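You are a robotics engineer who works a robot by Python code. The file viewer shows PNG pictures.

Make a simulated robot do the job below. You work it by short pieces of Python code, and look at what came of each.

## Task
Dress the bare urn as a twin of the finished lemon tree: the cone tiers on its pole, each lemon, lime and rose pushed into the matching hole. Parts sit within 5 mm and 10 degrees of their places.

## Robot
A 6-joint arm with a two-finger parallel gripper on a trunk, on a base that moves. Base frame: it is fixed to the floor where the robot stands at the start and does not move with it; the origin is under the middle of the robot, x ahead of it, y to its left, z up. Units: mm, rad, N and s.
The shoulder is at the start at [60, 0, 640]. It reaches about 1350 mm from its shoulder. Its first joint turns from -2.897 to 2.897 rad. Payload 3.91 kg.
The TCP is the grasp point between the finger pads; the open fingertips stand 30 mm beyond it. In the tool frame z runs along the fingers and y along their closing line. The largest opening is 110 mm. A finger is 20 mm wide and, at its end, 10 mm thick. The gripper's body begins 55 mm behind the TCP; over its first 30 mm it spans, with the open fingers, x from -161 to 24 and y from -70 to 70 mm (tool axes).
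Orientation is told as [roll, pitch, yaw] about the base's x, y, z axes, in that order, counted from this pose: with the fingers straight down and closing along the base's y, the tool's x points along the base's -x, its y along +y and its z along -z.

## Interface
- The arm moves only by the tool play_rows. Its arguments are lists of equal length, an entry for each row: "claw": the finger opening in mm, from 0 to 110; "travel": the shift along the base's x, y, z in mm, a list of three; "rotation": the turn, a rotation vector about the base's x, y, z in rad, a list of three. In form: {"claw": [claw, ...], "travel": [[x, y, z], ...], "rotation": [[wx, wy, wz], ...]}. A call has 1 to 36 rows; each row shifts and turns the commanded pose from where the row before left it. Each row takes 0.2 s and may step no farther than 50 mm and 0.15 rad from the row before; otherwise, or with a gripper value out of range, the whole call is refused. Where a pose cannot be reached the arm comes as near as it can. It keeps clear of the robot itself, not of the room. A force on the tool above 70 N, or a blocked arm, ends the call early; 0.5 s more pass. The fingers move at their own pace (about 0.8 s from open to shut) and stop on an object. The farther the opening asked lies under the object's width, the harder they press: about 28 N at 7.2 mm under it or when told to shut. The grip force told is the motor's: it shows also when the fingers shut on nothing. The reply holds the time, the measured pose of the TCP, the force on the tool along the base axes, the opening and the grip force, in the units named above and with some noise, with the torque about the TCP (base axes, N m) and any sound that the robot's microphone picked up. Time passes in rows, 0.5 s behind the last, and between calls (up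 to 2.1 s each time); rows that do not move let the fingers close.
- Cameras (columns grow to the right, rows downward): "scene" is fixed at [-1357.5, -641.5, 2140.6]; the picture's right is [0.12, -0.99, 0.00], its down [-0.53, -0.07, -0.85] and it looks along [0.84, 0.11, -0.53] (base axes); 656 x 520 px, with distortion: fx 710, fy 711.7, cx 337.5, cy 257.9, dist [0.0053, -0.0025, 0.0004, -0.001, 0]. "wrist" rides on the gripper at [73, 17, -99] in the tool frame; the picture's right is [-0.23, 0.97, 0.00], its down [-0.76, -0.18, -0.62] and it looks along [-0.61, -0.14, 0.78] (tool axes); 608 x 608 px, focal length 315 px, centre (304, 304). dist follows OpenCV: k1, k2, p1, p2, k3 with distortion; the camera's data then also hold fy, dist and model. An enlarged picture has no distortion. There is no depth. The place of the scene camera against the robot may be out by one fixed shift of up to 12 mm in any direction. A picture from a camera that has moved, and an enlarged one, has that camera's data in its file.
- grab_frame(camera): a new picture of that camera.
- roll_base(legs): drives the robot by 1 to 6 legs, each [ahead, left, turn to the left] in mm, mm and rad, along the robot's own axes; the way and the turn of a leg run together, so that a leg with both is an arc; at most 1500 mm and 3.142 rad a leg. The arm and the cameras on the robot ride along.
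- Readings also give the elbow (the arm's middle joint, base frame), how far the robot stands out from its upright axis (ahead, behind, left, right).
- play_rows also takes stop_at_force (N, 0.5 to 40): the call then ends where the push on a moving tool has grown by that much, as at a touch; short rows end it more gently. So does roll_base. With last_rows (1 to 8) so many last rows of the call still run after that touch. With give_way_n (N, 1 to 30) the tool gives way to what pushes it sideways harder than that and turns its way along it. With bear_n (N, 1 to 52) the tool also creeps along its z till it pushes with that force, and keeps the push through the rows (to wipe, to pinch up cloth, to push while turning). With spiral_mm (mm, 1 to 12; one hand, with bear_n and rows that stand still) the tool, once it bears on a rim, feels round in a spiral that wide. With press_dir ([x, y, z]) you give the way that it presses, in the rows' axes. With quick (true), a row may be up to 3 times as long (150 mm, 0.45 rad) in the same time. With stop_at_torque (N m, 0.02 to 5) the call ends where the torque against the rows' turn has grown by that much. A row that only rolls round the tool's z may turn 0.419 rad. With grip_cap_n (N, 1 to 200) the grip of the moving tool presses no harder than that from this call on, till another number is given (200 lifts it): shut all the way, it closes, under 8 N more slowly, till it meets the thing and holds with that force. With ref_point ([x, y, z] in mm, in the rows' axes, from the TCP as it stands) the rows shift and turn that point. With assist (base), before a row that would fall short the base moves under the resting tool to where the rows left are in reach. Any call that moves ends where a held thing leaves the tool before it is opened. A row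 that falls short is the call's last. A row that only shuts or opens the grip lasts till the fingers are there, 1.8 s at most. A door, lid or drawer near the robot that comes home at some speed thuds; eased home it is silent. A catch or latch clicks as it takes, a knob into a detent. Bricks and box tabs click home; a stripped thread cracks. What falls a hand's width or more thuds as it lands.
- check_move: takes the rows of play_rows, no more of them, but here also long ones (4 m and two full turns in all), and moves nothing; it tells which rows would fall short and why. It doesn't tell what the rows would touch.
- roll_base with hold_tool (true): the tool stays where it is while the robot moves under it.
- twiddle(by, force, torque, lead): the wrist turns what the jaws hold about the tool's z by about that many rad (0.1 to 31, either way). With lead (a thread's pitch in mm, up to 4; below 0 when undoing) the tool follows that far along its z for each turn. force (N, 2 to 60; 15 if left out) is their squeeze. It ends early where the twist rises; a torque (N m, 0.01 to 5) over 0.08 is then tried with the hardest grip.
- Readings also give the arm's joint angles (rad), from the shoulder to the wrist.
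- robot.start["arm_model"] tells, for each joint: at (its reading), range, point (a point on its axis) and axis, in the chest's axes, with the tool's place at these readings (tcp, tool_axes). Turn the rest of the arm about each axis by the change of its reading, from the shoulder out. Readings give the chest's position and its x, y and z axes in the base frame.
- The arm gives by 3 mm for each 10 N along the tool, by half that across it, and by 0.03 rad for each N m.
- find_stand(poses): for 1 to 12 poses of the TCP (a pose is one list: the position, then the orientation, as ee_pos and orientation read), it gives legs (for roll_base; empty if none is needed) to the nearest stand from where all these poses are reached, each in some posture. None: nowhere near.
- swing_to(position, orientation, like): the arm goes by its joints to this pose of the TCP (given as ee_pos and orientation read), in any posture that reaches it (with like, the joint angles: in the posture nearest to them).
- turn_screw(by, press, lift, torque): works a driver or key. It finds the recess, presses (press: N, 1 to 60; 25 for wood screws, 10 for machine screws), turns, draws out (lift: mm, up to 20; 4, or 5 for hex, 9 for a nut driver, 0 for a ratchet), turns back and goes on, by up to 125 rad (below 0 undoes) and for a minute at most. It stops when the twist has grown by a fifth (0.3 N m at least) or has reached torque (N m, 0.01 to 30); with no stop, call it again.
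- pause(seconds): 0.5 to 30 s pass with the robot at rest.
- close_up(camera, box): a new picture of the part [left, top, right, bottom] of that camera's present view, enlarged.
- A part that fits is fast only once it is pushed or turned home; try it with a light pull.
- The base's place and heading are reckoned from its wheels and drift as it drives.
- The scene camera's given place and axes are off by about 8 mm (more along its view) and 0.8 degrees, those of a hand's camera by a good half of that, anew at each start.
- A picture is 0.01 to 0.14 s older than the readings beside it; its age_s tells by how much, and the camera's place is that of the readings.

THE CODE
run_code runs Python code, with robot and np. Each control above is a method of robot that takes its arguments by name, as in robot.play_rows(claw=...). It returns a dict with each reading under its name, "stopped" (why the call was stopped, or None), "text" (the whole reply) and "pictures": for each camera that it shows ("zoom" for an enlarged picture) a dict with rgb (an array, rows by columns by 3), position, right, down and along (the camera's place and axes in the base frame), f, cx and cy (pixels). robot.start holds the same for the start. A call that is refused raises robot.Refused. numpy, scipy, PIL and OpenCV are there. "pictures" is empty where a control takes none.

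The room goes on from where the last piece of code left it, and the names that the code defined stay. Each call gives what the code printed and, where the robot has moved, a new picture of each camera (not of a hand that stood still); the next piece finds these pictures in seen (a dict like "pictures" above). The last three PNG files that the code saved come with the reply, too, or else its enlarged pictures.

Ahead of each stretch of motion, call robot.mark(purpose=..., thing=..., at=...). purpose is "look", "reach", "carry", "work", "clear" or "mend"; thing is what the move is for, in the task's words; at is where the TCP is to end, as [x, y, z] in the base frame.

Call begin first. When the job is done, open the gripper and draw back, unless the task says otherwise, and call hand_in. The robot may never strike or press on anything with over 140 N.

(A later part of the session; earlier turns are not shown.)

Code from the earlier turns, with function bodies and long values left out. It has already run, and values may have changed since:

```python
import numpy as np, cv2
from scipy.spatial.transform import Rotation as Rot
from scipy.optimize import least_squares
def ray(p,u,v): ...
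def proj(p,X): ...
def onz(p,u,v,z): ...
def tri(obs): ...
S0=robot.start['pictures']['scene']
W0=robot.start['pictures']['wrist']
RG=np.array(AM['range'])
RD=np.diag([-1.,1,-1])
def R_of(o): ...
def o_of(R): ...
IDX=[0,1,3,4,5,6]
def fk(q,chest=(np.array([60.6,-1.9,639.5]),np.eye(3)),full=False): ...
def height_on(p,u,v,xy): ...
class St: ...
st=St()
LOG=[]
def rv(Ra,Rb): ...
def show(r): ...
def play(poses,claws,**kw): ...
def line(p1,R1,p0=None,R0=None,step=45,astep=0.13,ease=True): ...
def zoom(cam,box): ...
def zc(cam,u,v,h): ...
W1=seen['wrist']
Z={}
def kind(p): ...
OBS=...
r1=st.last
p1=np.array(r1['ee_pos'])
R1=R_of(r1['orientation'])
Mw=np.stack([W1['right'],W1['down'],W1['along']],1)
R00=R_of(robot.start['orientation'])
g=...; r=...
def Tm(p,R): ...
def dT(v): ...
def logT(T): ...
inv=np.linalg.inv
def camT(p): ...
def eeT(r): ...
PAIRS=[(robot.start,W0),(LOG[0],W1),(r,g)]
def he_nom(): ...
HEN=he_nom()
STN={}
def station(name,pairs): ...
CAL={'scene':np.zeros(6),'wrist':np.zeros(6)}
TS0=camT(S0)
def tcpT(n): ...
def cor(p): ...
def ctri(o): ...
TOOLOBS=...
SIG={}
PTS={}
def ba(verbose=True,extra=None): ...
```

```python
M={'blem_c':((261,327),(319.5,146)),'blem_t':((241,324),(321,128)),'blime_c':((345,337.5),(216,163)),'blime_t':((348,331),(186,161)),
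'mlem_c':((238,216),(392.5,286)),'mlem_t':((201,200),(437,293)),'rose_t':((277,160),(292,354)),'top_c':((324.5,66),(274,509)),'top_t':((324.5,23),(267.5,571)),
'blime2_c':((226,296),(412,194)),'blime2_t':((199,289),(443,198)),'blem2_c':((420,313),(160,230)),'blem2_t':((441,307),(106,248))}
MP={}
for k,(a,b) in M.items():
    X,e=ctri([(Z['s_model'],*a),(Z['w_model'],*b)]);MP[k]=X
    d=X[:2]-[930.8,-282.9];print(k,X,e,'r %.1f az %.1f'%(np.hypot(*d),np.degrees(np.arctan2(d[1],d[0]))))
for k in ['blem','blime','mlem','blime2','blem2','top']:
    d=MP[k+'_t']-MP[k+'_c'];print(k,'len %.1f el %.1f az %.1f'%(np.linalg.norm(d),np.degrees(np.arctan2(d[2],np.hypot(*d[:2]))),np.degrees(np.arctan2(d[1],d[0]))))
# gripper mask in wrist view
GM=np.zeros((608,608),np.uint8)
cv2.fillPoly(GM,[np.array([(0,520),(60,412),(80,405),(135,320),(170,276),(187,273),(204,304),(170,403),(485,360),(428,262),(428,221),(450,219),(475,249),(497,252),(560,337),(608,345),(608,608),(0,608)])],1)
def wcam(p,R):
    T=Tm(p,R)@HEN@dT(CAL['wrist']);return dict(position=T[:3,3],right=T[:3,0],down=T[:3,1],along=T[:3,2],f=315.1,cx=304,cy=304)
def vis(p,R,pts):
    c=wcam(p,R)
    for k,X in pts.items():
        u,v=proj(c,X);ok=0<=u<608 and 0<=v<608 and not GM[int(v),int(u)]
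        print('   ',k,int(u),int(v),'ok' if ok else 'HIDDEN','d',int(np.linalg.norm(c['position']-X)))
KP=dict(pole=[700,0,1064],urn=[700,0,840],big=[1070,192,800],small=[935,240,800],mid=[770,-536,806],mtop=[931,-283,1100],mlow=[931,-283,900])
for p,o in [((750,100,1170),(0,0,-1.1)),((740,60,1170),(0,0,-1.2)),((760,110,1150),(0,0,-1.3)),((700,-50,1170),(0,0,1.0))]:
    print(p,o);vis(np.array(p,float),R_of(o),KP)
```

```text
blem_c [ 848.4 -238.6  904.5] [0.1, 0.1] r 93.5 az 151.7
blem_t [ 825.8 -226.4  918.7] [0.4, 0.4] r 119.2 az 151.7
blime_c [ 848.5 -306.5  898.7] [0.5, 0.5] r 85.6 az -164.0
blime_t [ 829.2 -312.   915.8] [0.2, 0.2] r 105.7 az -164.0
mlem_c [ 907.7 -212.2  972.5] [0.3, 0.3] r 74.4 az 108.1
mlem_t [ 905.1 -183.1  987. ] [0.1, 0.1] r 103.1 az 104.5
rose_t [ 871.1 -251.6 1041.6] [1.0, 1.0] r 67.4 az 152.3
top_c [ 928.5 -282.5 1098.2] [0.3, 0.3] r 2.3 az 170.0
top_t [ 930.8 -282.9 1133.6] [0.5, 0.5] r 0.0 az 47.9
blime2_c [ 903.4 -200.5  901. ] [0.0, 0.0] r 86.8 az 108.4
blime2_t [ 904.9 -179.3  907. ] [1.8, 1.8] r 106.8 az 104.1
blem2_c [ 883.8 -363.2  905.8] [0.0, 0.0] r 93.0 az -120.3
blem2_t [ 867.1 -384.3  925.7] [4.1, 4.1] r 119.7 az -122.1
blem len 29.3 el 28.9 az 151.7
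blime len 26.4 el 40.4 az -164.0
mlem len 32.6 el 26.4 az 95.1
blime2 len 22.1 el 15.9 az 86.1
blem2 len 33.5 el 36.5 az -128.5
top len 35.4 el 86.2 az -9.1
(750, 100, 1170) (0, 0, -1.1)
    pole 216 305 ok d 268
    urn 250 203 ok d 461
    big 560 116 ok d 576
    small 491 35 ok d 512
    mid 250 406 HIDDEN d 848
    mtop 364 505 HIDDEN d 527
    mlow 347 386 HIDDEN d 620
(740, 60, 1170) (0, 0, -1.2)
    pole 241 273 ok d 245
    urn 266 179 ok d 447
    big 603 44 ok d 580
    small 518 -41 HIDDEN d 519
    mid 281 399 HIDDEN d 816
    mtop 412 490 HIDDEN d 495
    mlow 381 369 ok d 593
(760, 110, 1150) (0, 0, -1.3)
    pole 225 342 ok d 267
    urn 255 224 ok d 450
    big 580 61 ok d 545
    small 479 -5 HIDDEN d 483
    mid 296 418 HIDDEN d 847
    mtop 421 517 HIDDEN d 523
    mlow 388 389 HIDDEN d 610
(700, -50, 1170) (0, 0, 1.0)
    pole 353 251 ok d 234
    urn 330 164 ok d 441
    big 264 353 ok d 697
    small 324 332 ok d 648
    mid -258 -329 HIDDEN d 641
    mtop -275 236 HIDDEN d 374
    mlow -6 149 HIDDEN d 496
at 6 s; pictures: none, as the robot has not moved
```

```python
def shot(name=None):
    g=robot.grab_frame(camera='wrist')['pictures']['wrist'];PAIRS.append((st.last,g))
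    name=name or str(len(STN));station(name,[PAIRS[-1]]);g['stn']=name;st.stn=name;WP[name]=g;return g
WP={'0':W0,'1':W1}
def wz(u,v,h):
    p=zc('wrist',u,v,h);p['stn']=st.stn;return p
def wzX(X,half_mm):
    c=cor(WP[st.stn]);u,v=proj(c,np.array(X,float));z=(np.array(X)-c['position'])@c['along']
    h=max(50.7,half_mm*315/z);u=np.clip(u,h,608-h);v=np.clip(v,h,608-h);return wz(u,v,h)
def szX(X,h=43.4):
    u,v=proj(cor(S0),np.array(X,float));return zc('scene',u,v,h)
robot.mark(purpose='look',thing='pole of the bare urn',at=[738,92,1165])
P=line([738,92,1165],R_of([0,0,-1.1]))
r=play(P,[110]*len(P));show(r);shot('2')
Z['w2_pole']=wzX([700,0,1050],40)
Z['w2_tiers']=wz(522,86,86)
Z['s_grip2']=szX([750,50,1240],55)
```

```text
t 8.4 stop None pos [737.0, 94.1, 1167.2] ori [0.002, 0.003, -1.1] F [0.0, 0.1, -0.5] M [0.01, 0.01, 0.0] open 110.2 grip 0.0 q [-0.138, 0.182, 0.0, 1.176, 0.002, 1.777, 1.237]
at 8 s; pictures: scene, wrist, 030_zoom.png, 031_zoom.png, 032_zoom.png
```

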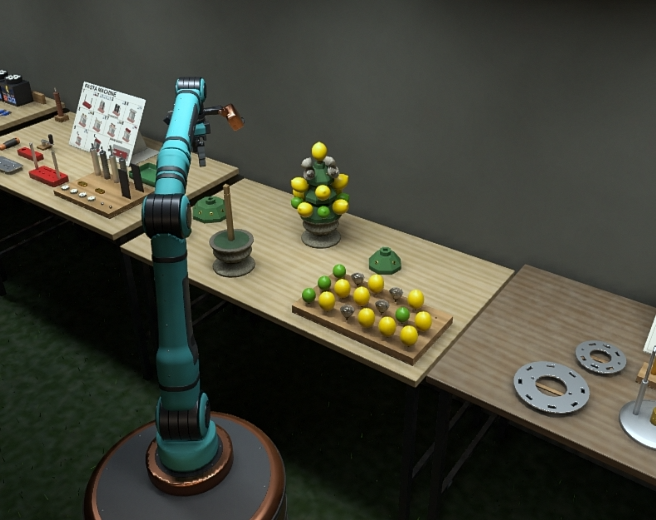

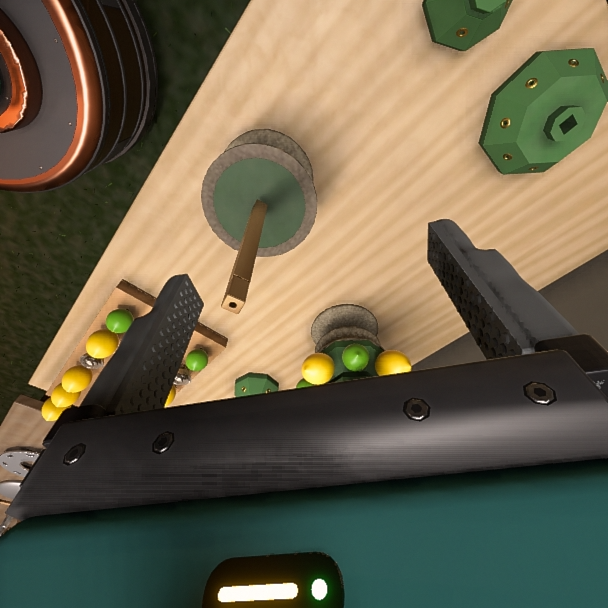

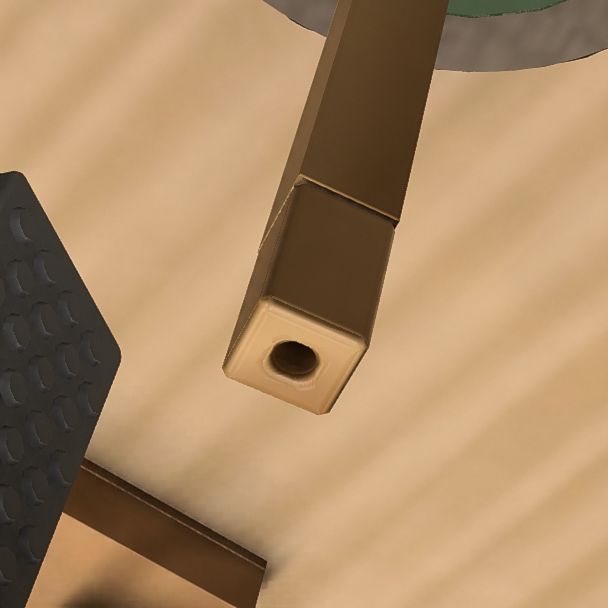

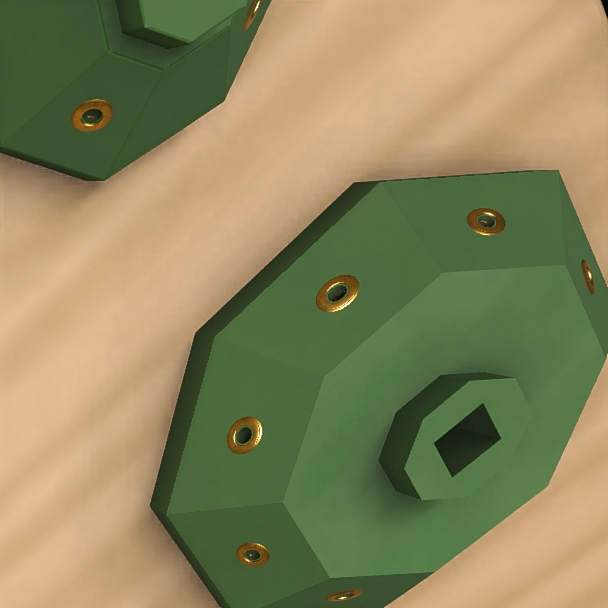

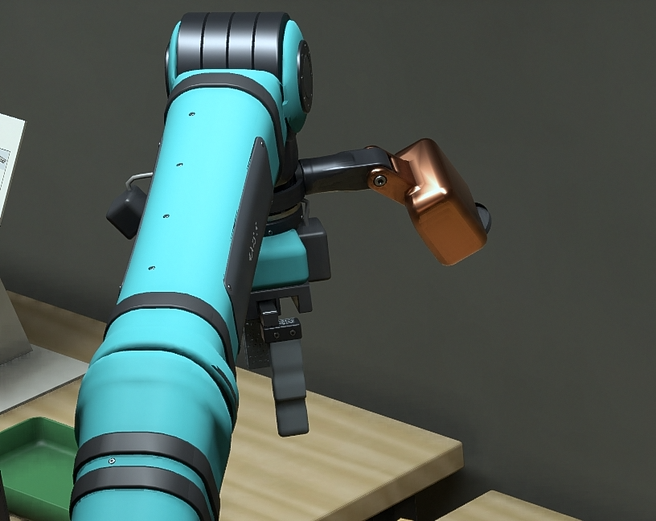

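```python
def on_tool_plane(p,s,u,v,y=0):
    o,d=ray(cor(p),u,v);Ti=inv(tcpT(s));o=(Ti@np.r_[o,1])[:3];d=Ti[:3,:3]@d
    return o+d*(y-o[1])/d[1]
for n,u,v,y in [('box low near',446,265,-25),('box out near',487,243,-25),('box in near',411,210,-25),('box top',428,140,25),('knob',492,215,0),('hinge',380,180,-12),('bracket low',340,190,-10),('darkbox low',331,277,-20),('darkbox top',326,232,-20),('rail',312,308,-60),('fingertip',280,436,-65),('fingertip',309,433,-65),('cam out',107,215,17),('cam low',130,238,10),('cam top',127,188,25)]:
    print(n,on_tool_plane(Z['s_grip2'],'2',u,v,y))
Z['w2_urn']=wz(260,195,72)
Z['w2_model']=wz(352,345,62)
Z['s_urn2']=szX([700,0,900],52)
```

```text
box low near [-123.6  -25.   -64.8]
box out near [-153.8  -25.   -76.7]
box in near [-102.7  -25.  -108.2]
box top [-128.5   25.  -137.4]
knob [-164.1    0.   -86.5]
hinge [ -85.7  -12.  -127.4]
bracket low [ -58.   -10.  -123.3]
darkbox low [-43.9 -20.  -65.6]
darkbox top [-43.8 -20.  -98.6]
rail [-22.5 -60.  -62. ]
fingertip [  9.9 -65.   26. ]
fingertip [-10.1 -65.   27. ]
cam out [  96.9   17.  -116.7]
cam low [  84.5   10.  -101.1]
cam top [  80.4   25.  -130.8]
at 8 s; pictures: 034_zoom.png, 035_zoom.png, 036_zoom.png
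```

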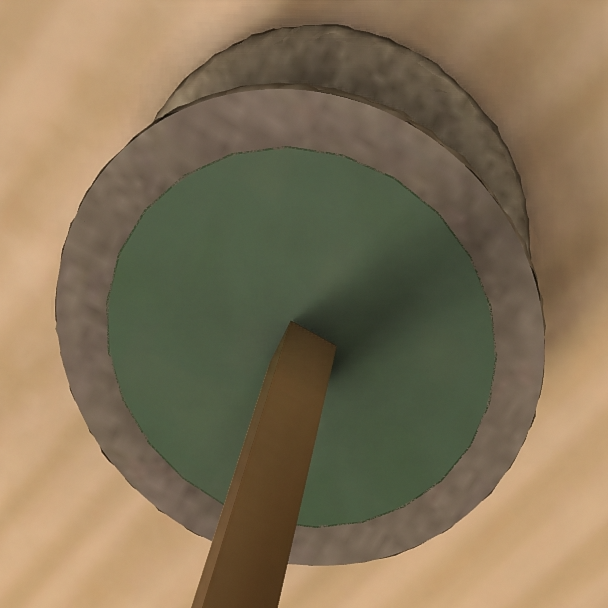

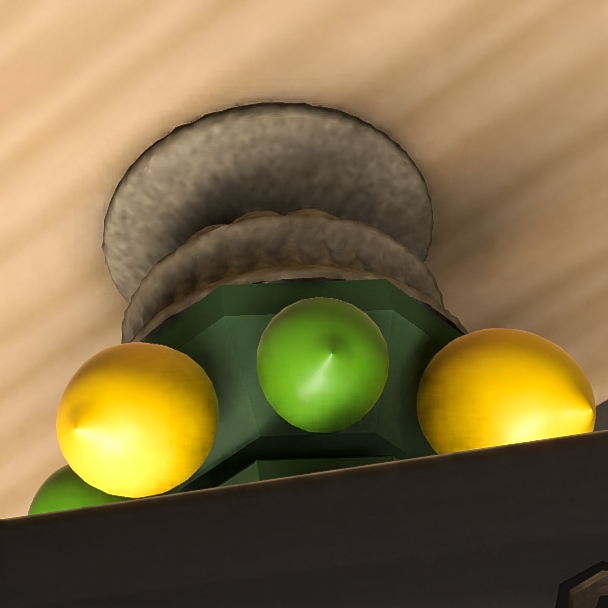

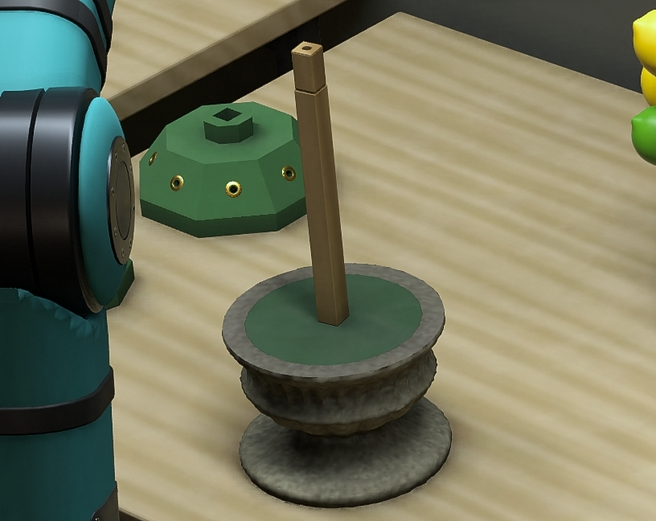

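```python
PAR=dict(zt=727.,
 bx=1067.,by=187.,byaw=-25.,b_a0=70.,b_h0=15.,b_a1=48.,b_h1=64.,b_ac=20.,b_h2=78.,b_s=9.,b_rg=61.,b_hg=45.,
 mx=770.,my=-536.,myaw=5.,m_a0=56.,m_h0=15.,m_a1=32.,m_h1=64.,m_ac=19.,m_h2=78.,m_s=9.,m_rg=44.,m_hg=45.,
 sx=905.,sy=268.,syaw=-10.,s_a0=50.,s_h0=15.,s_a1=22.,s_h1=64.,s_ac=19.,s_h2=78.,s_s=9.,s_rg=34.,s_hg=45.,
 px=700.,py=0.,pyaw=-25.,p_top=1064.,p_s=7.5,p_step=1040.,p_s2=8.,p_bot=845.)
def ring(r,z,n,off): 
    a=np.radians(off+np.arange(n)*360/n);return np.stack([r*np.cos(a),r*np.sin(a),np.full(n,z)],1)
C8=1/np.cos(np.pi/8)
def local(t,cls,P=None):
    P=P or PAR
    if t=='p':
        return {'top':ring(P['p_s']*2**.5,P['p_top'],4,45),'step':ring(P['p_s2']*2**.5,P['p_step'],4,45),'bot':ring(P['p_s2']*2**.5,P['p_bot'],4,45),'hole':np.array([[0,0,P['p_top']]])}[cls]
    g=lambda k:P[t+'_'+k]
    if cls=='g': return ring(g('rg'),g('hg'),*{'b':(8,0),'m':(4,45),'s':(4,0)}[t])
    if cls=='sq': return ring(g('s')*2**.5,g('h2'),4,45)
    r,z={'v0':(g('a0'),0),'v1':(g('a0'),g('h0')),'v2':(g('a1'),g('h1')),'c0':(g('ac'),g('h1')),'c1':(g('ac'),g('h2'))}[cls]
    return ring(r*C8,z,8,22.5)
def Rz(a): c,s=np.cos(a),np.sin(a);return np.array([[c,-s,0],[s,c,0],[0,0,1.]])
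def objT(t): return Tm([PAR[t+'x'],PAR[t+'y'],0 if t=='p' else PAR['zt']],Rz(np.radians(PAR[t+'yaw'])))
def app(T,X): return np.asarray(X)@T[:3,:3].T+T[:3,3]
def world(t,cls): return app(objT(t),local(t,cls))
CLK=[]
def clk(p,t,**kw):
    for cls,l in kw.items():
        for uv in l: CLK.append([p,t,cls,np.array(uv,float),None])
clk(Z['w2_tiers'],'b',g=[(245,435),(337,293),(486,222),(253,554),(588,276)],sq=[(484,403),(501,438),(453,477),(434,444)],v2=[(324,377),(442,272),(565,265),(284,503),(331,577)],v1=[(167,514),(215,337),(379,182),(558,171)],v0=[(150,507),(196,332),(354,183)],c1=[(420,500),(404,464),(421,420),(470,381),(516,378)],c0=[(379,459),(395,414)])
clk(Z['s_t1'],'b',g=[(366,283),(432.5,263.5),(297.5,275)],sq=[(342,193),(357,185),(376,190),(362,199)],v0=[(324,341),(254,314),(419,333)],v1=[(323,320),(419,313),(253,293)],v2=[(330,252),(397,247),(283,233)])
clk(Z['w_t12'],'b',g=[(186,412),(117.5,468),(272,399.5)],v0=[(219,335),(312,356),(110,385)],v1=[(227,351),(320,372),(114,401)])
clk(Z['w_t3'],'m',g=[(278,245),(434,401),(128,305)],sq=[(203,401),(243,386),(288,427),(249,442)],v1=[(212,154),(382,212),(491,331),(99,202)],v0=[(232,129),(398,186),(506,305)],v2=[(211,294),(305,323),(373,387),(374,447),(150,319)],c1=[(178,375),(217,360),(272,376),(313,415),(313,450)])
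clk(Z['s_t3'],'m',g=[(276,263),(383.5,264)],sq=[(315,178),(345,178),(345,194),(316,194)],v0=[(289,335),(369,337),(231,303),(426,305)],v1=[(288,313),(369,314),(231,282),(425,284)],v2=[(308,229),(353,230)],c1=[(298,195),(317,203),(345,204),(363,196)])
clk(Z['w_t12'],'s',g=[(350,201.5),(445,108)],sq=[(442,206),(481,198),(474,229),(436,238)],v0=[(466,37),(377,59),(304,134)],v1=[(476,52),(384,73),(530,96)],c1=[(415,218),(443,184),(487,175),(504,193),(498,221),(433,259),(413,243)])
clk(Z['s_t1'],'s',g=[(211.5,359.5)])
clk(Z['w2_tiers'],'s',g=[(92,116)],v2=[(108,52),(163,69)])
clk(Z['w2_pole'],'p',top=[(267,297),(369,343),(329,416),(221,372)],step=[(301,176),(399,222),(258,252)],hole=[(293,361)])
clk(Z['w2_urn'],'p',bot=[(292,321),(336,346)])
clk(Z['w_urn'],'p',top=[(360,534),(407,535),(398,580),(351,579)],step=[(344,488),(390,490)],bot=[(279,280),(311,280)],hole=[(379,558)])
clk(Z['s_t1'],'p',hole=[(455.5,112)],bot=[(469,443),(492,449),(506,439)],step=[(441,163),(464,167),(479,158)])
def assign(maxd=1e9):
    for c in CLK:
        uv=np.atleast_2d(proj(cor(c[0]),world(c[1],c[2])));c[4]=int(np.argmin(np.linalg.norm(uv-c[3],axis=1)))
OBS['poletop'].append((Z['w2_pole'],293,361))
OBS['big_g1'].append((Z['w2_tiers'],245,435));OBS['big_g3'].append((Z['w2_tiers'],337,293));OBS['big_g2'].append((Z['w2_tiers'],253,554))
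OBS['m_lem'].append((Z['w2_model'],137.5,420))
OBS['m_lemt']=[(Z['s_model'],241,324),(Z['w_model'],321,128),(Z['w2_model'],76,427)]
OBS['m_lime2']=[(Z['s_model'],226,296),(Z['w_model'],412,194),(Z['w2_model'],323,365)]
OBS['m_lime2t']=[(Z['w_model'],445,198),(Z['w2_model'],332,352)]
OBS['m_lem3t']=[(Z['w_model'],488,300),(Z['w2_model'],594,409)]
TOOLOBS+=[(Z['s_grip2'],'2',[10,-65,29],280,436,2.),(Z['s_grip2'],'2',[-10,-65,29],309,433,2.)]
ba()
for k in ['sq']: 
    for p,uv in [(Z['w_t12'],(458,218))]: print(onz(cor(p),*uv,805))
```

```text
scene [ -5.6  -2.8  -4.6 -10.4  -1.3   5.4] [4.7 7.2 6.5 3.4 2.2 1.9]
wrist [-1.4 -4.   0.3  0.5  3.1  2.2] [0.6 0.5 0.8 2.6 2.5 1.8]
 stn 0 [-0.1  0.  -0.2  0.1 -0.1  0. ]
 stn 1 [ 0.2 -0.1  0.1  0.  -0.2  0.3]
 stn 2 [ 0.1  0.1  0.  -0.2  0.3 -0.2]
poletop [ 700.2   -0.4 1061.5] sd [0.7 0.7 1. ] res [[-0.6, 1.4], [0.1, 0.7], [-0.1, 0.1]]
mid_g138 [ 731.8 -508.2  773.4] sd [1.9 1.7 2.1] res [[0.1, -0.1], [0.0, -0.1]]
mid_g228 [ 737.4 -570.3  773.7] sd [2.  1.9 2.1] res [[-0.1, 0.1], [-0.0, 0.1]]
mid_top [ 766.  -536.5  807.1] sd [1.9 1.8 2.1] res [[0.1, -0.2], [0.0, -0.1]]
big_g1 [1004.4  164.5  774. ] sd [2.1 1.4 3.5] res [[0.1, -0.0], [-0.1, 0.3], [-0.1, -0.2]]
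big_g2 [1034.2  127.8  774.5] sd [2.3 1.3 3.5] res [[0.3, -0.2], [0.1, -0.1], [-0.0, -0.1]]
big_g3 [1008.6  211.7  774.4] sd [2.4 1.5 3.7] res [[-0.2, 0.4], [0.4, 0.3], [-0.0, 0.2]]
small_g [895.7 233.9 774.9] sd [2.5 1.8 3.4] res [[0.8, 0.2], [0.6, 0.0]]
m_toptip [ 928.7 -283.  1132.2] sd [2.6 1.5 1.8] res [[-0.0, 0.1], [0.0, 0.1]]
m_lem [ 845.3 -239.2  904.4] sd [1.2 1.3 1.9] res [[-0.2, 0.0], [-0.2, 0.2], [-0.0, -0.1]]
m_lime [ 845.3 -306.9  898.5] sd [2.1 1.5 2.3] res [[-0.5, 0.6], [-0.2, 0.5]]
tcorner [ 173.9 -668.8  725.3] sd [2.6 3.1 6.9] res [[0.7, -0.4], [0.2, -0.2]]
l1 [ 285.7 -637.5  815.4] sd [3.8 1.7 4.3] res [[-0.1, 0.1], [-0.1, 0.2]]
l2 [ 321.3 -571.6  815.5] sd [5.4 1.5 5.5] res [[-0.1, 0.0], [-0.1, 0.1]]
l3 [ 357.  -505.8  814.9] sd [7.8 1.4 7.4] res [[0.1, -0.0], [0.1, -0.1]]
l4 [ 362.  -677.6  813.5] sd [5.  2.  4.9] res [[-0.2, 0.3], [-0.2, 0.6]]
li [ 392.2 -613.4  809.3] sd [7.1 1.8 6.4] res [[-0.0, 0.0], [-0.0, 0.1]]
l5 [ 469.6 -652.   815.2] sd [8.5 2.  6.9] res [[-0.1, 0.2], [-0.1, 0.3]]
li2 [ 618.4 -390.3  803. ] sd [2.3 1.6 2.3] res [[-0.0, 0.0], [-0.0, 0.0]]
li3 [ 543.9 -349.5  802.1] sd [2.  1.5 2.1] res [[-0.0, 0.0], [-0.0, 0.0]]
m_lemt [ 819.8 -226.9  922. ] sd [1.2 1.4 1.8] res [[-1.2, -1.7], [-3.1, 0.2], [0.4, -1.1]]
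m_lime2 [ 901.6 -201.3  899.8] sd [1.3 1.4 2. ] res [[0.5, 0.1], [0.5, 0.9], [-0.4, -0.3]]
m_lime2t [ 893.6 -176.7  917.6] sd [1.4 1.6 2.2] res [[0.1, -0.5], [0.2, 0.2]]
m_lem3t [ 984.5 -175.7  924.7] sd [1.8 1.9 2.4] res [[0.2, -2.0], [0.4, 0.7]]
tool [ 0.4 -5.5] tool [5.2 3.8] tool [-1.1 -5.8] tool [-2.5  0.9] tool [-0.4 -4.4] tool [ 2.5 -3.6] tool [-0.4  0.3] tool [0.5 0.2] tool [-0.1  1.5] tool [-0.3  0.2] [897.3 271.6 805. ]
at 8 s; pictures: none, as the robot has not moved
```

```python
PAR.update(bx=1062,by=183,sx=897,sy=271.6,mx=766,my=-536.5,p_top=1061.5,p_step=1037,zt=728,syaw=-2)
FIX=set()
PRI={}
def ba2(verbose=True,free=None):
    names=list(OBS);sn=list(STN);pk=[k for k in PAR if k not in FIX];P0=dict(PAR)
    x0=np.r_[CAL['scene'],CAL['wrist'],np.concatenate([STN[s]['d'] for s in sn]),np.concatenate([PTS[n] if n in PTS else ctri(OBS[n])[0] for n in names]),[PAR[k] for k in pk]]
    n0=12+6*len(sn)+3*len(names)
    def unpack(x):
        CAL['scene']=x[:6].copy();CAL['wrist']=x[6:12].copy()
        for i,s in enumerate(sn): STN[s]['d']=x[12+6*i:18+6*i].copy()
        for i,n in enumerate(names): PTS[n]=x[12+6*len(sn)+3*i:][:3].copy()
        for i,k in enumerate(pk): PAR[k]=float(x[n0+i])
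    def res(x):
        unpack(x);cache={};wc={}
        def C(p):
            if id(p) not in cache: cache[id(p)]=cor(p)
            return cache[id(p)]
        out=[x[:6]/np.array([10,10,12,.012,.012,.012]),x[6:12]/np.array([4,4,5,.007,.007,.007])]
        for s in sn: out.append(STN[s]['d']/np.array([.6,.6,.6,.0012,.0012,.0012])/STN[s].get('k',1))
        for n in names:
            for p,u,v in OBS[n]: out.append((proj(C(p),PTS[n])-[u,v])/SIG.get(n,1.5))
        for p,s,X,u,v,sg in TOOLOBS:
            q=C(p);Xw=(tcpT(s)@np.r_[X,1])[:3];d=np.linalg.norm(Xw-q['position'])
            out.append((proj(q,Xw)-[u,v])*d/q['f']/sg)
        for p,t,cls,uv,i in CLK:
            if (t,cls) not in wc: wc[t,cls]=world(t,cls)
            out.append((proj(C(p),wc[t,cls][i])-uv)/2.)
        out.append(np.array([(PAR[k]-P0[k])/30 for k in pk]))
        return np.concatenate(out)
    s=least_squares(res,x0,loss='soft_l1',f_scale=2,x_scale='jac',max_nfev=25);unpack(s.x)
    if verbose:
        cov=np.linalg.inv(s.jac.T@s.jac);sd=np.sqrt(np.diag(cov));sc=np.array([1,1,1,1000,1000,1000])
        print('scene',CAL['scene']*sc,sd[:6]*sc);print('wrist',CAL['wrist']*sc,sd[6:12]*sc)
        for k in sn: print(' stn',k,STN[k]['d']*sc)
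        print(', '.join('%s %.1f(%.1f)'%(k,PAR[k],sd[n0+i]) for i,k in enumerate(pk)))
        for p,t,cls,uv,i in CLK:
            e=proj(cor(p),world(t,cls)[i])-uv
            if np.linalg.norm(e)>4: print('big res',t,cls,uv,e)
assign();ba2(False);assign();ba2()
```

```text
scene [ -6.6  -3.2  -4.1 -10.6  -0.8   4.7] [3.9 4.4 5.8 2.1 1.7 1.5]
wrist [-1.3 -3.9  0.2  0.7  2.5  2.3] [0.5 0.4 0.8 1.7 1.8 1.5]
 stn 0 [-0.1 -0.  -0.2  0.1 -0.2  0. ]
 stn 1 [ 0.1 -0.1  0.1  0.1  0.1  0.2]
 stn 2 [ 0.1  0.   0.1 -0.3  0.  -0.2]
zt 739.9(1.7), bx 1064.2(1.5), by 182.3(1.1), byaw -28.0(0.2), b_a0 74.9(0.4), b_h0 15.3(0.7), b_a1 49.8(0.3), b_h1 51.5(0.7), b_ac 19.0(0.2), b_h2 67.4(0.6), b_s 8.3(0.2), b_rg 62.3(0.3), b_hg 33.5(0.7), mx 765.5(1.2), my -536.5(1.4), myaw 5.3(0.2), m_a0 56.7(0.3), m_h0 15.8(0.6), m_a1 31.2(0.3), m_h1 51.9(0.7), m_ac 18.6(0.3), m_h2 67.2(0.6), m_s 8.4(0.2), m_rg 44.5(0.4), m_hg 33.9(0.7), sx 895.7(1.3), sy 270.0(1.3), syaw 1.1(0.5), s_a0 48.5(0.5), s_h0 14.3(1.4), s_a1 23.2(0.5), s_h1 51.1(2.0), s_ac 19.0(0.3), s_h2 67.2(1.0), s_s 8.2(0.3), s_rg 36.1(0.5), s_hg 33.8(1.2), px 700.3(0.6), py -0.5(0.6), pyaw -17.0(0.6), p_top 1060.7(0.8), p_s 7.7(0.1), p_step 1031.8(0.8), p_s2 7.8(0.1), p_bot 849.7(1.2)
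big res b c1 [404. 464.] [0.3 4.2]
big res m v2 [308. 229.] [0.2 7.9]
big res m v2 [353. 230.] [-0.   7.5]
big res s c1 [415. 218.] [ 3.2 -4.7]
big res s c1 [443. 184.] [5.8 0.4]
big res p top [329. 416.] [-4.1  0.8]
at 8 s; pictures: none, as the robot has not moved
```

```python
Z['s_left']=zc('scene',140,190,62)
Sc=cor(S0)
for n,uv,z in [('rackR',(155,193),755),('rackF',(110,214),755),('blade',(139,190),755),('blade2',(126,196),755),('gtrayR',(183,176),760),('gtrayF',(163,186),760),('tblL front',(121,247),740),('tblL back',(245,176.5),740),('tbl FR',(416,386),740),('tbl BR',(514,270),740)]:
    print(n,onz(Sc,*uv,z))
CH=[np.array([61.3,-0.4,639.4]),np.eye(3)]
def ik(p,R,q0,ch=None):
    ch=ch or CH;q=np.array(q0,float)
    def f(x):
        q[IDX]=x;pp,RR=fk(q,ch);return np.r_[(pp-p)/100,rv(RR,R)]
    s=least_squares(f,np.clip(q[IDX],RG[IDX,0]+1e-4,RG[IDX,1]-1e-4),bounds=(RG[IDX,0],RG[IDX,1]),xtol=1e-7,ftol=1e-9)
    q[IDX]=s.x;return q,np.linalg.norm(s.fun)
def Rtool(az,beta):   # tool leans by beta from straight down toward azimuth az; camera side goes down
    return Rz(np.radians(az))@Rot.from_rotvec([0,-np.radians(beta),0]).as_matrix()@RD
def track(P,q0,every=3,ch=None):
    q=np.array(q0,float)
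    for i,(p,R) in enumerate(P):
        q,e=ik(p,R,q,ch)
        if i%every==0 or i==len(P)-1 or e>1e-3:
            pts=fk(q,ch or CH,True)[2];print(i,p,np.round(q[IDX],2).tolist(),'err %.3f'%e,'elbow',pts[2],'wrist',pts[4])
    return q
Rg=Rtool(-73,63);G=np.array([PAR['bx'],PAR['by'],PAR['zt']+66]);pg=G-Rg[:,2]*22
q=track(line(pg-Rg[:,2]*80+[0,0,30],Rg),st.last['joint angles'])
```

```text
rackR [1181.3  458.4  755. ]
rackF [987.1 576.5 755. ]
blade [1199.8  535.   755. ]
blade2 [1141.5  569.7  755. ]
gtrayR [1340.2  386.3  760. ]
gtrayF [1237.9  442.1  760. ]
tblL front [776.3 450.8 740. ]
tblL back [1406.   126.4  740. ]
tbl FR [ 156.5 -666.8  740. ]
tbl BR [ 790.5 -993.6  740. ]
0 [ 748.3   98.1 1155.3] [-0.15, 0.2, 1.18, -0.04, 1.75, 1.25] err 0.000 elbow [ 222.7   26.1 1211.5] wrist [ 745.4  105.3 1360.2]
3 [ 829.1  145.9 1079.1] [-0.27, 0.32, 1.18, -0.33, 1.61, 1.4] err 0.000 elbow [ 282.7   63.4 1188. ] wrist [ 805.3  208.9 1272.7]
6 [917.2 198.  995.9] [-0.37, 0.5, 1.12, -0.66, 1.55, 1.59] err 0.000 elbow [ 364.   118.7 1137.5] wrist [ 875.9  316.4 1158.1]
9 [1005.3  250.1  912.7] [-0.43, 0.74, 0.95, -0.97, 1.61, 1.73] err 0.000 elbow [ 455.1  183.1 1045.7] wrist [ 953.6  412.4 1026.7]
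11 [1037.6  269.2  882.2] [-0.45, 0.85, 0.84, -1.08, 1.65, 1.75] err 0.000 elbow [489.4 206.8 996.6] wrist [984.2 443.9 975.3]
at 8 s; pictures: 037_zoom.png
```

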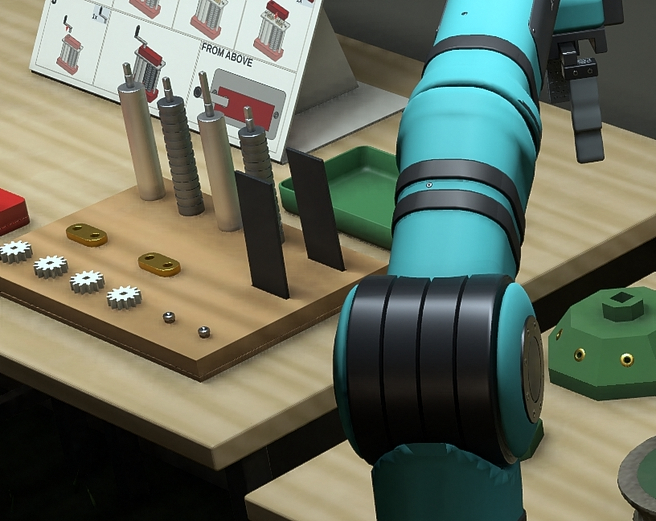

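```python
def ramp(a,b,n): return np.linspace(a,b,n+1)[1:]
pre=pg-Rg[:,2]*70+[0,0,35]
robot.mark(purpose='reach',thing='big cone tier',at=pg.tolist())
P=line(pre,Rg)
r=play(P,ramp(110,72,len(P)));show(r);shot('3')
Z['w3_big']=wzX([1064,182,785],85)
Z['w3_col']=wzX([1064,182,800],30)
Z['s3']=szX([1050,230,830],60)
```

```text
t 12.0 stop None pos [1039.5, 262.6, 882.9] ori [0.003, -1.099, -1.272] F [1.0, -0.4, 0.8] M [0.01, -0.04, -0.04] open 72.0 grip 0.1 q [-0.442, 0.829, 0.0, 0.867, -1.084, 1.635, 1.754]
at 12 s; pictures: scene, wrist, 040_zoom.png, 041_zoom.png, 042_zoom.png
```

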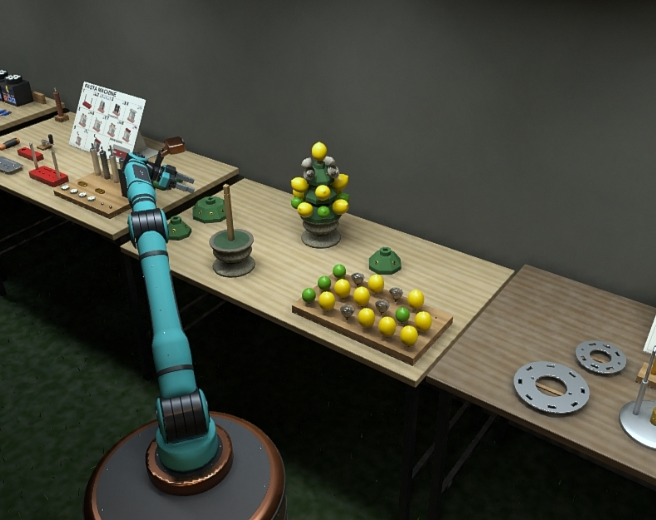

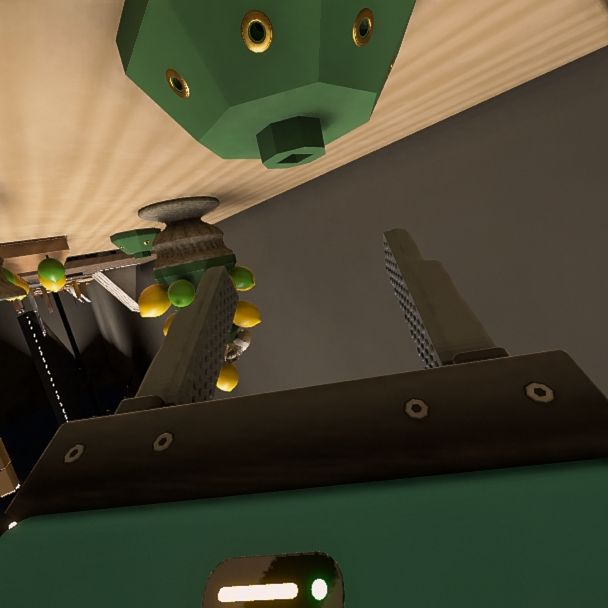

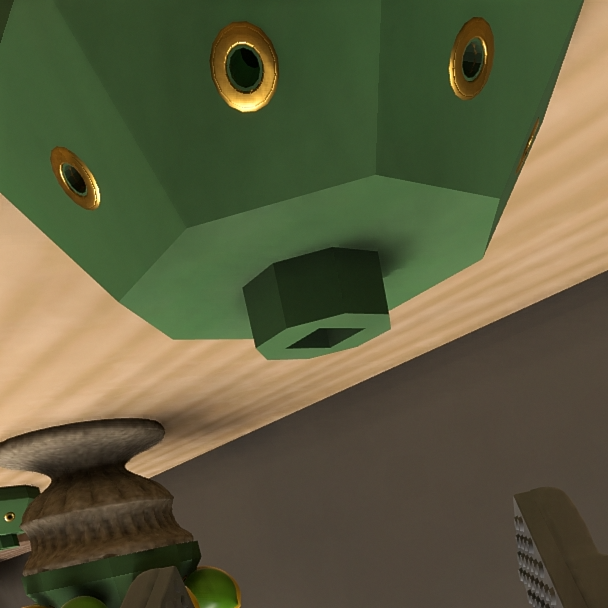

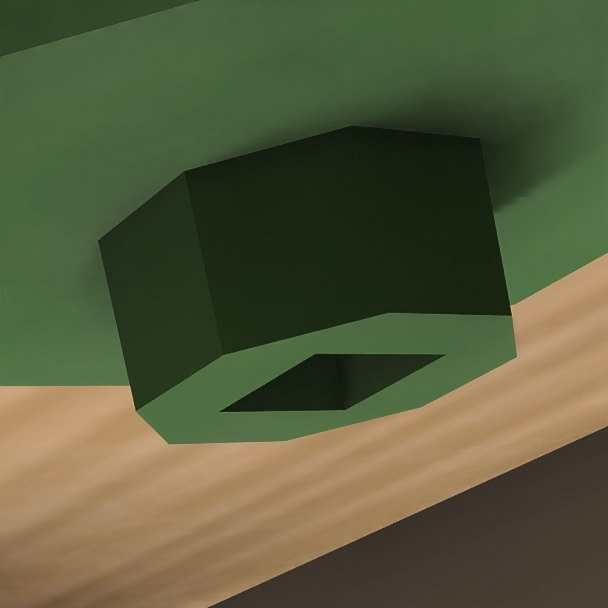

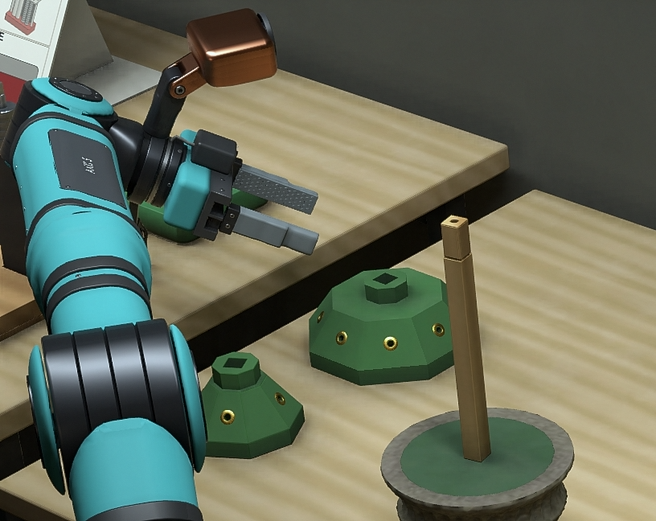

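```python
clk(Z['w3_col'],'b',c0=[(98,240),(186,171),(353,125),(480,138)],c1=[(136,411),(223,354),(389,313),(512,316),(517,357),(423,406),(286,440),(168,444)],sq=[(218,412),(316,354),(447,354),(345,409)])
clk(Z['w3_big'],'b',g=[(244,67),(471,58),(76,178.5)],v2=[(187,227),(376,175),(499,198),(121,301),(174,339),(485,258)])
clk(Z['s3'],'s',g=[(228,416.5),(280.5,398.5)],v0=[(249,458),(291,445),(305,421)])
CLK[:]=[c for c in CLK if not(c[1]=='m' and c[2]=='v2' and c[0] is Z['s_t3']) and not (c[1]=='s' and c[2]=='c1')]
assign();ba2()
Z['w3_fL']=wz(222,285,51);Z['w3_fR']=wz(395,255,51)
Z['s3_small']=szX([896,270,790])
```

```text
scene [ -7.3  -2.1  -4.8 -10.   -0.4   4.4] [3.4 3.6 4.5 1.5 1.5 1.2]
wrist [-1.4 -3.9 -0.1  0.1  2.3  2.5] [0.4 0.4 0.7 1.4 1.5 1.3]
 stn 0 [-0.1 -0.  -0.2  0.1 -0.2  0. ]
 stn 1 [ 0.  -0.2  0.   0.   0.1  0.3]
 stn 2 [-0.   0.2 -0.  -0.6 -0.1 -0.2]
 stn 3 [ 0.2 -0.3 -0.1  0.4  0.1 -0. ]
zt 740.1(0.8), bx 1064.7(0.7), by 182.2(0.8), byaw -28.0(0.1), b_a0 74.9(0.3), b_h0 15.3(0.7), b_a1 49.7(0.2), b_h1 51.5(0.6), b_ac 19.0(0.1), b_h2 67.5(0.6), b_s 8.4(0.1), b_rg 62.3(0.2), b_hg 33.3(0.6), mx 765.6(1.1), my -536.9(1.1), myaw 5.2(0.2), m_a0 56.8(0.3), m_h0 15.8(0.6), m_a1 31.3(0.3), m_h1 51.3(0.7), m_ac 18.6(0.3), m_h2 67.2(0.5), m_s 8.5(0.2), m_rg 44.5(0.3), m_hg 33.9(0.7), sx 896.1(0.9), sy 269.9(0.9), syaw 0.7(0.5), s_a0 48.4(0.4), s_h0 14.1(1.3), s_a1 23.2(0.5), s_h1 51.5(1.9), s_ac 19.0(30.0), s_h2 67.3(1.0), s_s 8.2(0.3), s_rg 36.1(0.5), s_hg 34.0(1.0), px 700.5(0.6), py -0.6(0.5), pyaw -17.0(0.6), p_top 1060.9(0.7), p_s 7.7(0.1), p_step 1032.0(0.7), p_s2 7.8(0.1), p_bot 850.0(0.9)
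big res b c1 [404. 464.] [0.6 4.2]
big res p top [329. 416.] [-4.1  0.8]
at 12 s; pictures: 044_zoom.png, 045_zoom.png, 046_zoom.png
```

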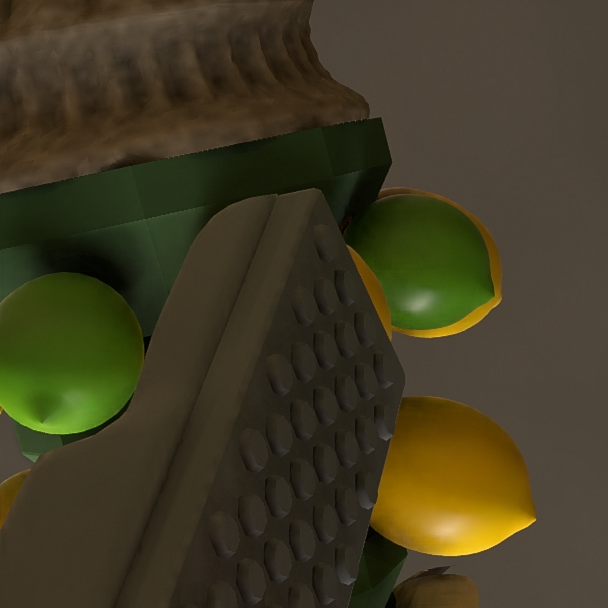

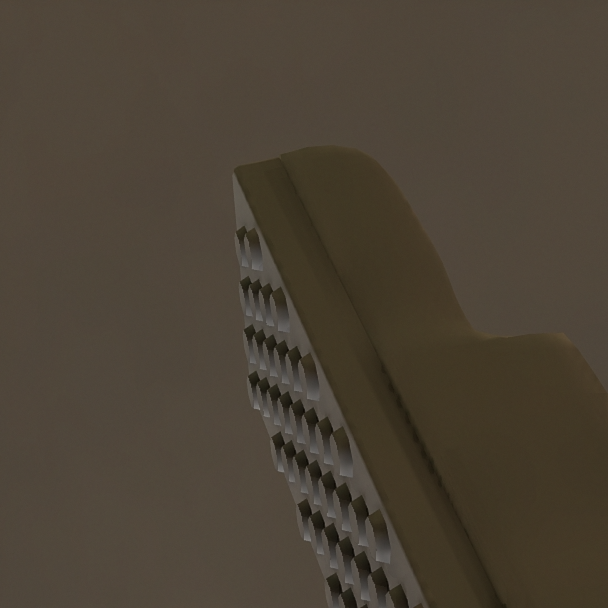

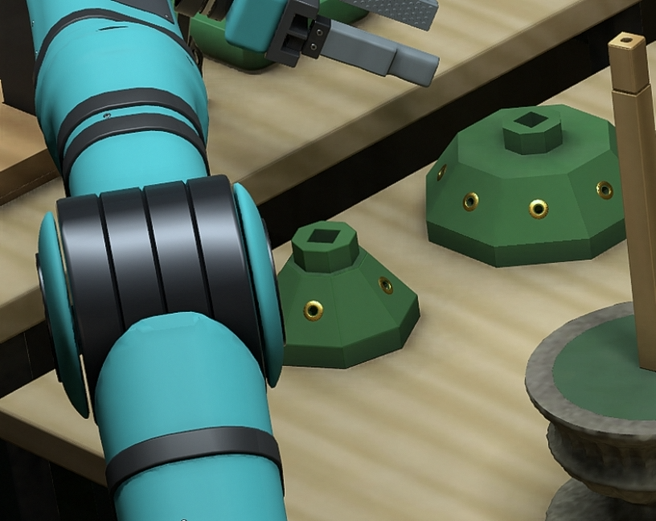

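```python
clk(Z['s3_small'],'s',g=[(314,310.5),(385.5,285.5)],v0=[(343,367),(402,350),(420,316)],sq=[(315,230),(340,229),(333,242),(307,243)])
assign();ba2(False)
def sync(w=0.7,name=None):
    T=tcpT(name or st.stn);dp=T[:3,3]-st.p;dr=rv(st.R,T[:3,:3])
    print('actual-commanded',dp,dr*1000);st.p=st.p+w*dp;st.R=Rot.from_rotvec(w*dr).as_matrix()@st.R
sync(0.9)
G=np.array([PAR['bx'],PAR['by'],PAR['zt']+66.3]);pg=G-Rg[:,2]*22
P=line(pg-Rg[:,2]*22+[0,0,6],Rg,step=30,ease=False);P+=line(pg,Rg,*P[-1],step=10,ease=False)
r=play(P,[66]*len(P));show(r);shot('4')
Z['w4_col']=wzX([1064,182,800],40)
Z['s4']=szX([1060,200,800])
```

```text
actual-commanded [-0.7  2.1 -0.1] [ 0.9 -0.3  3. ]
t 13.6 stop None pos [1060.0, 200.4, 817.6] ori [-0.003, -1.099, -1.269] F [0.1, -0.5, 0.3] M [0.03, 0.02, 0.02] open 65.8 grip 0.0 q [-0.377, 0.831, 0.0, 0.983, -1.096, 1.527, 1.829]
at 14 s; pictures: scene, wrist, 049_zoom.png, 050_zoom.png
```

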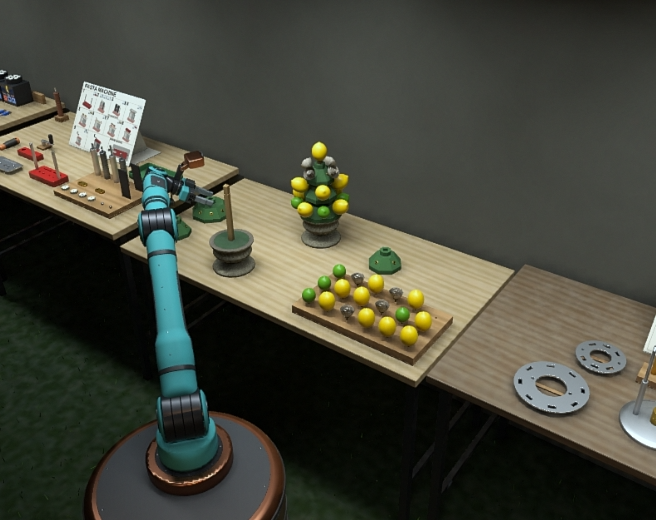

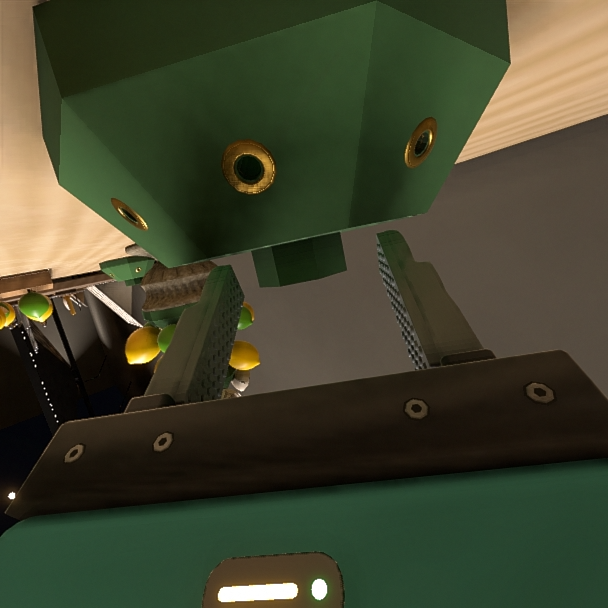

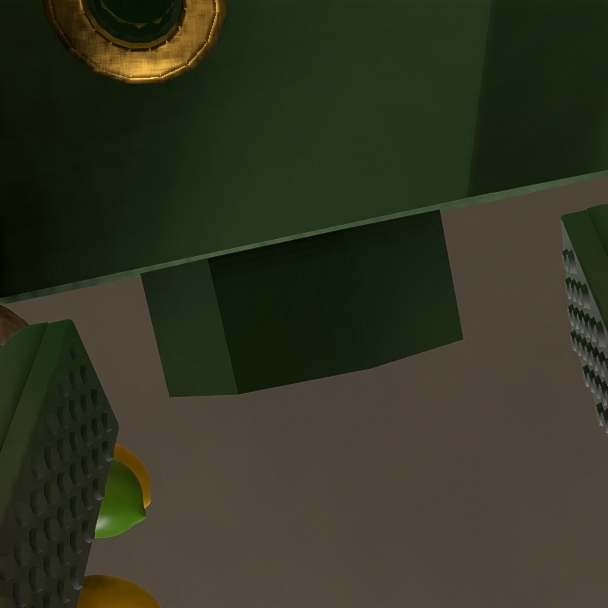

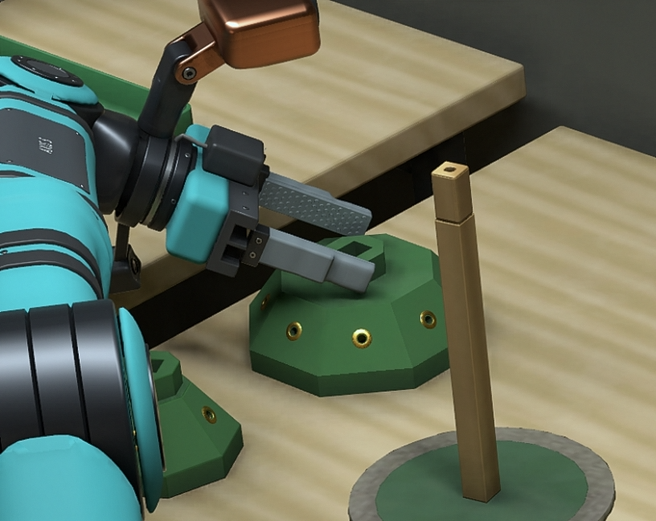

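```python
def path(wps,step=42,astep=0.125,blend=60,p0=None,R0=None,v0=0.3,v1=0.3):
    """wps: list of (p,R[,blend]); corners rounded, eased in and out"""
    K=[(st.p if p0 is None else np.array(p0,float),st.R if R0 is None else R0,0)]+[(np.array(w[0],float),w[1],w[2] if len(w)>2 else blend) for w in wps]
    def mix(a,b,t): return (a[0]+(b[0]-a[0])*t,Rot.from_rotvec(rv(a[1],b[1])*t).as_matrix()@a[1])
    def dist(a,b): return max(np.linalg.norm(a[0]-b[0]),np.linalg.norm(rv(a[1],b[1]))*step/astep,1e-6)
    D=[K[0][:2]];cur=K[0][:2]
    for i in range(1,len(K)):
        if i<len(K)-1:
            la,lb=dist(K[i-1],K[i]),dist(K[i],K[i+1]);b=K[i][2]
            A=mix(K[i],K[i-1],min(b/la,0.5 if i>1 else 0.9));B=mix(K[i],K[i+1],min(b/lb,0.5 if i<len(K)-2 else 0.9))
            D+=[mix(cur,A,t) for t in np.linspace(0,1,12)[1:]]
            D+=[mix(mix(A,K[i],t),mix(K[i],B,t),t) for t in np.linspace(0,1,14)[1:]];cur=B
        else: D+=[mix(cur,K[i],t) for t in np.linspace(0,1,12)[1:]]
    s=np.r_[0,np.cumsum([dist(D[i],D[i+1]) for i in range(len(D)-1)])];L=s[-1]/step
    n=1
    while True:
        k=np.arange(n);v=np.minimum(1,np.minimum(v0+0.35*k,v1+0.35*(n-1-k)))
        if v.sum()>=L: break
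        n+=1
    out=[]
    for x in np.cumsum(v)/v.sum()*s[-1]:
        i=min(np.searchsorted(s,x,'right')-1,len(D)-2);out.append(mix(D[i],D[i+1],min(1,(x-s[i])/(s[i+1]-s[i]))))
    return out
def hold(n): return [(st.p.copy(),st.R.copy())]*n
def playall(P,claws,**kw):
    claws=list(claws) if np.ndim(claws) else [claws]*len(P)
    for i in range(0,len(P),36):
        r=play(P[i:i+36],claws[i:i+36],**kw)
        if r['stopped']: break
    return r
Z['w4_g']=wz(275,150,170)
robot.mark(purpose='carry',thing='big cone tier',at=[691,17,928])
r=play(hold(1),[0]);show(r)
Rp=Rtool(-62,63)
Gh=np.array([PAR['px'],PAR['py'],PAR['p_top']+66.3+18]);ph=Gh-Rp[:,2]*22
P=path([(st.p+[0,0,110],Rg,70),(np.array([850,100,ph[2]+12]),Rp,90),(ph,Rp)])
q=track(P,r['joint angles'],4)
r=playall(P,0);show(r);shot('5')
Z['w5_g']=wz(275,150,170)
Z['s5']=szX([700,0,1090])
```

```text
Traceback (most recent call last):
  File "code24", line 32, in <module>
    Z['w4_g']=wz(275,150,170)
              ~~^^^^^^^^^^^^^
  File "code16", line 7, in wz
    p=zc('wrist',u,v,h);p['stn']=st.stn;return p
  File "code7", line 5, in zc
    return zoom(cam,[u-h,v-h,u+h,v+h])
  File "code7", line 2, in zoom
    def zoom(cam,box): return robot.close_up(camera=cam,box=[float(b) for b in box])['pictures']['zoom']
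                              ~~~~~~~~~~~~~~^^^^^^^^^^^^^^^^^^^^^^^^^^^^^^^^^^^^^^^^
Refused: -20.0 is not a number from 0 to 608
at 14 s; pictures: none, as the robot has not moved
```

```python
def wz(u,v,h):
    u=float(np.clip(u,h,608-h));v=float(np.clip(v,h,608-h))
    p=zc('wrist',u,v,h);p['stn']=st.stn;return p
Z['w4_g']=wz(275,150,170)
robot.mark(purpose='carry',thing='big cone tier',at=[691,17,928])
r=play(hold(1),[0]);show(r)
assert 33<r['opening']<40
Rp=Rtool(-62,63)
Gh=np.array([PAR['px'],PAR['py'],PAR['p_top']+66.3+18]);ph=Gh-Rp[:,2]*22
P=path([(st.p+[0,0,110],Rg,70),(np.array([850,100,ph[2]+12]),Rp,90),(ph,Rp)])
q=track(P,r['joint angles'],4)
r=playall(P,0);show(r);shot('5')
Z['w5_g']=wz(275,150,170)
Z['s5']=szX([700,0,1090])
```

```text
t 14.2 stop None pos [1060.1, 200.4, 817.9] ori [-0.002, -1.101, -1.277] F [1.4, -0.8, 0.7] M [0.01, -0.1, -0.06] open 37.9 grip 28.2 q [-0.377, 0.834, 0.0, 0.977, -1.096, 1.532, 1.829]
0 [1059.   201.   828.6] [-0.38, 0.84, 0.96, -1.09, 1.54, 1.81] err 0.000 elbow [ 500.3  175.6 1000. ] wrist [1005.6  375.6  921.7]
4 [1022.8  183.5  967.5] [-0.37, 0.71, 0.94, -1.1, 1.57, 1.66] err 0.000 elbow [ 452.5  155.5 1059.4] wrist [ 963.6  356.3 1060.6]
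8 [ 921.4  134.5 1085. ] [-0.36, 0.44, 1.18, -1.1, 1.5, 1.59] err 0.000 elbow [ 333.6  105.7 1157.7] wrist [ 846.4  301.  1178. ]
12 [ 797.4   72.3 1161.1] [-0.34, 0.17, 1.42, -1.1, 1.43, 1.52] err 0.000 elbow [ 195.8   49.9 1216.9] wrist [ 711.9  233.7 1254.1]
16 [ 691.3   16.8 1155.2] [-0.31, -0.04, 1.67, -1.1, 1.39, 1.54] err 0.000 elbow [  83.2    9.1 1234.1] wrist [ 605.5  178.  1248.3]
t 18.2 stop None pos [690.3, 15.6, 1156.5] ori [-0.001, -1.1, -1.088] F [-0.5, -0.7, -2.8] M [0.1, 0.0, 0.01] open 37.9 grip 27.9 q [-0.314, -0.04, 0.0, 1.665, -1.105, 1.396, 1.545]
at 18 s; pictures: scene, wrist, 052_zoom.png, 056_zoom.png, 057_zoom.png
```

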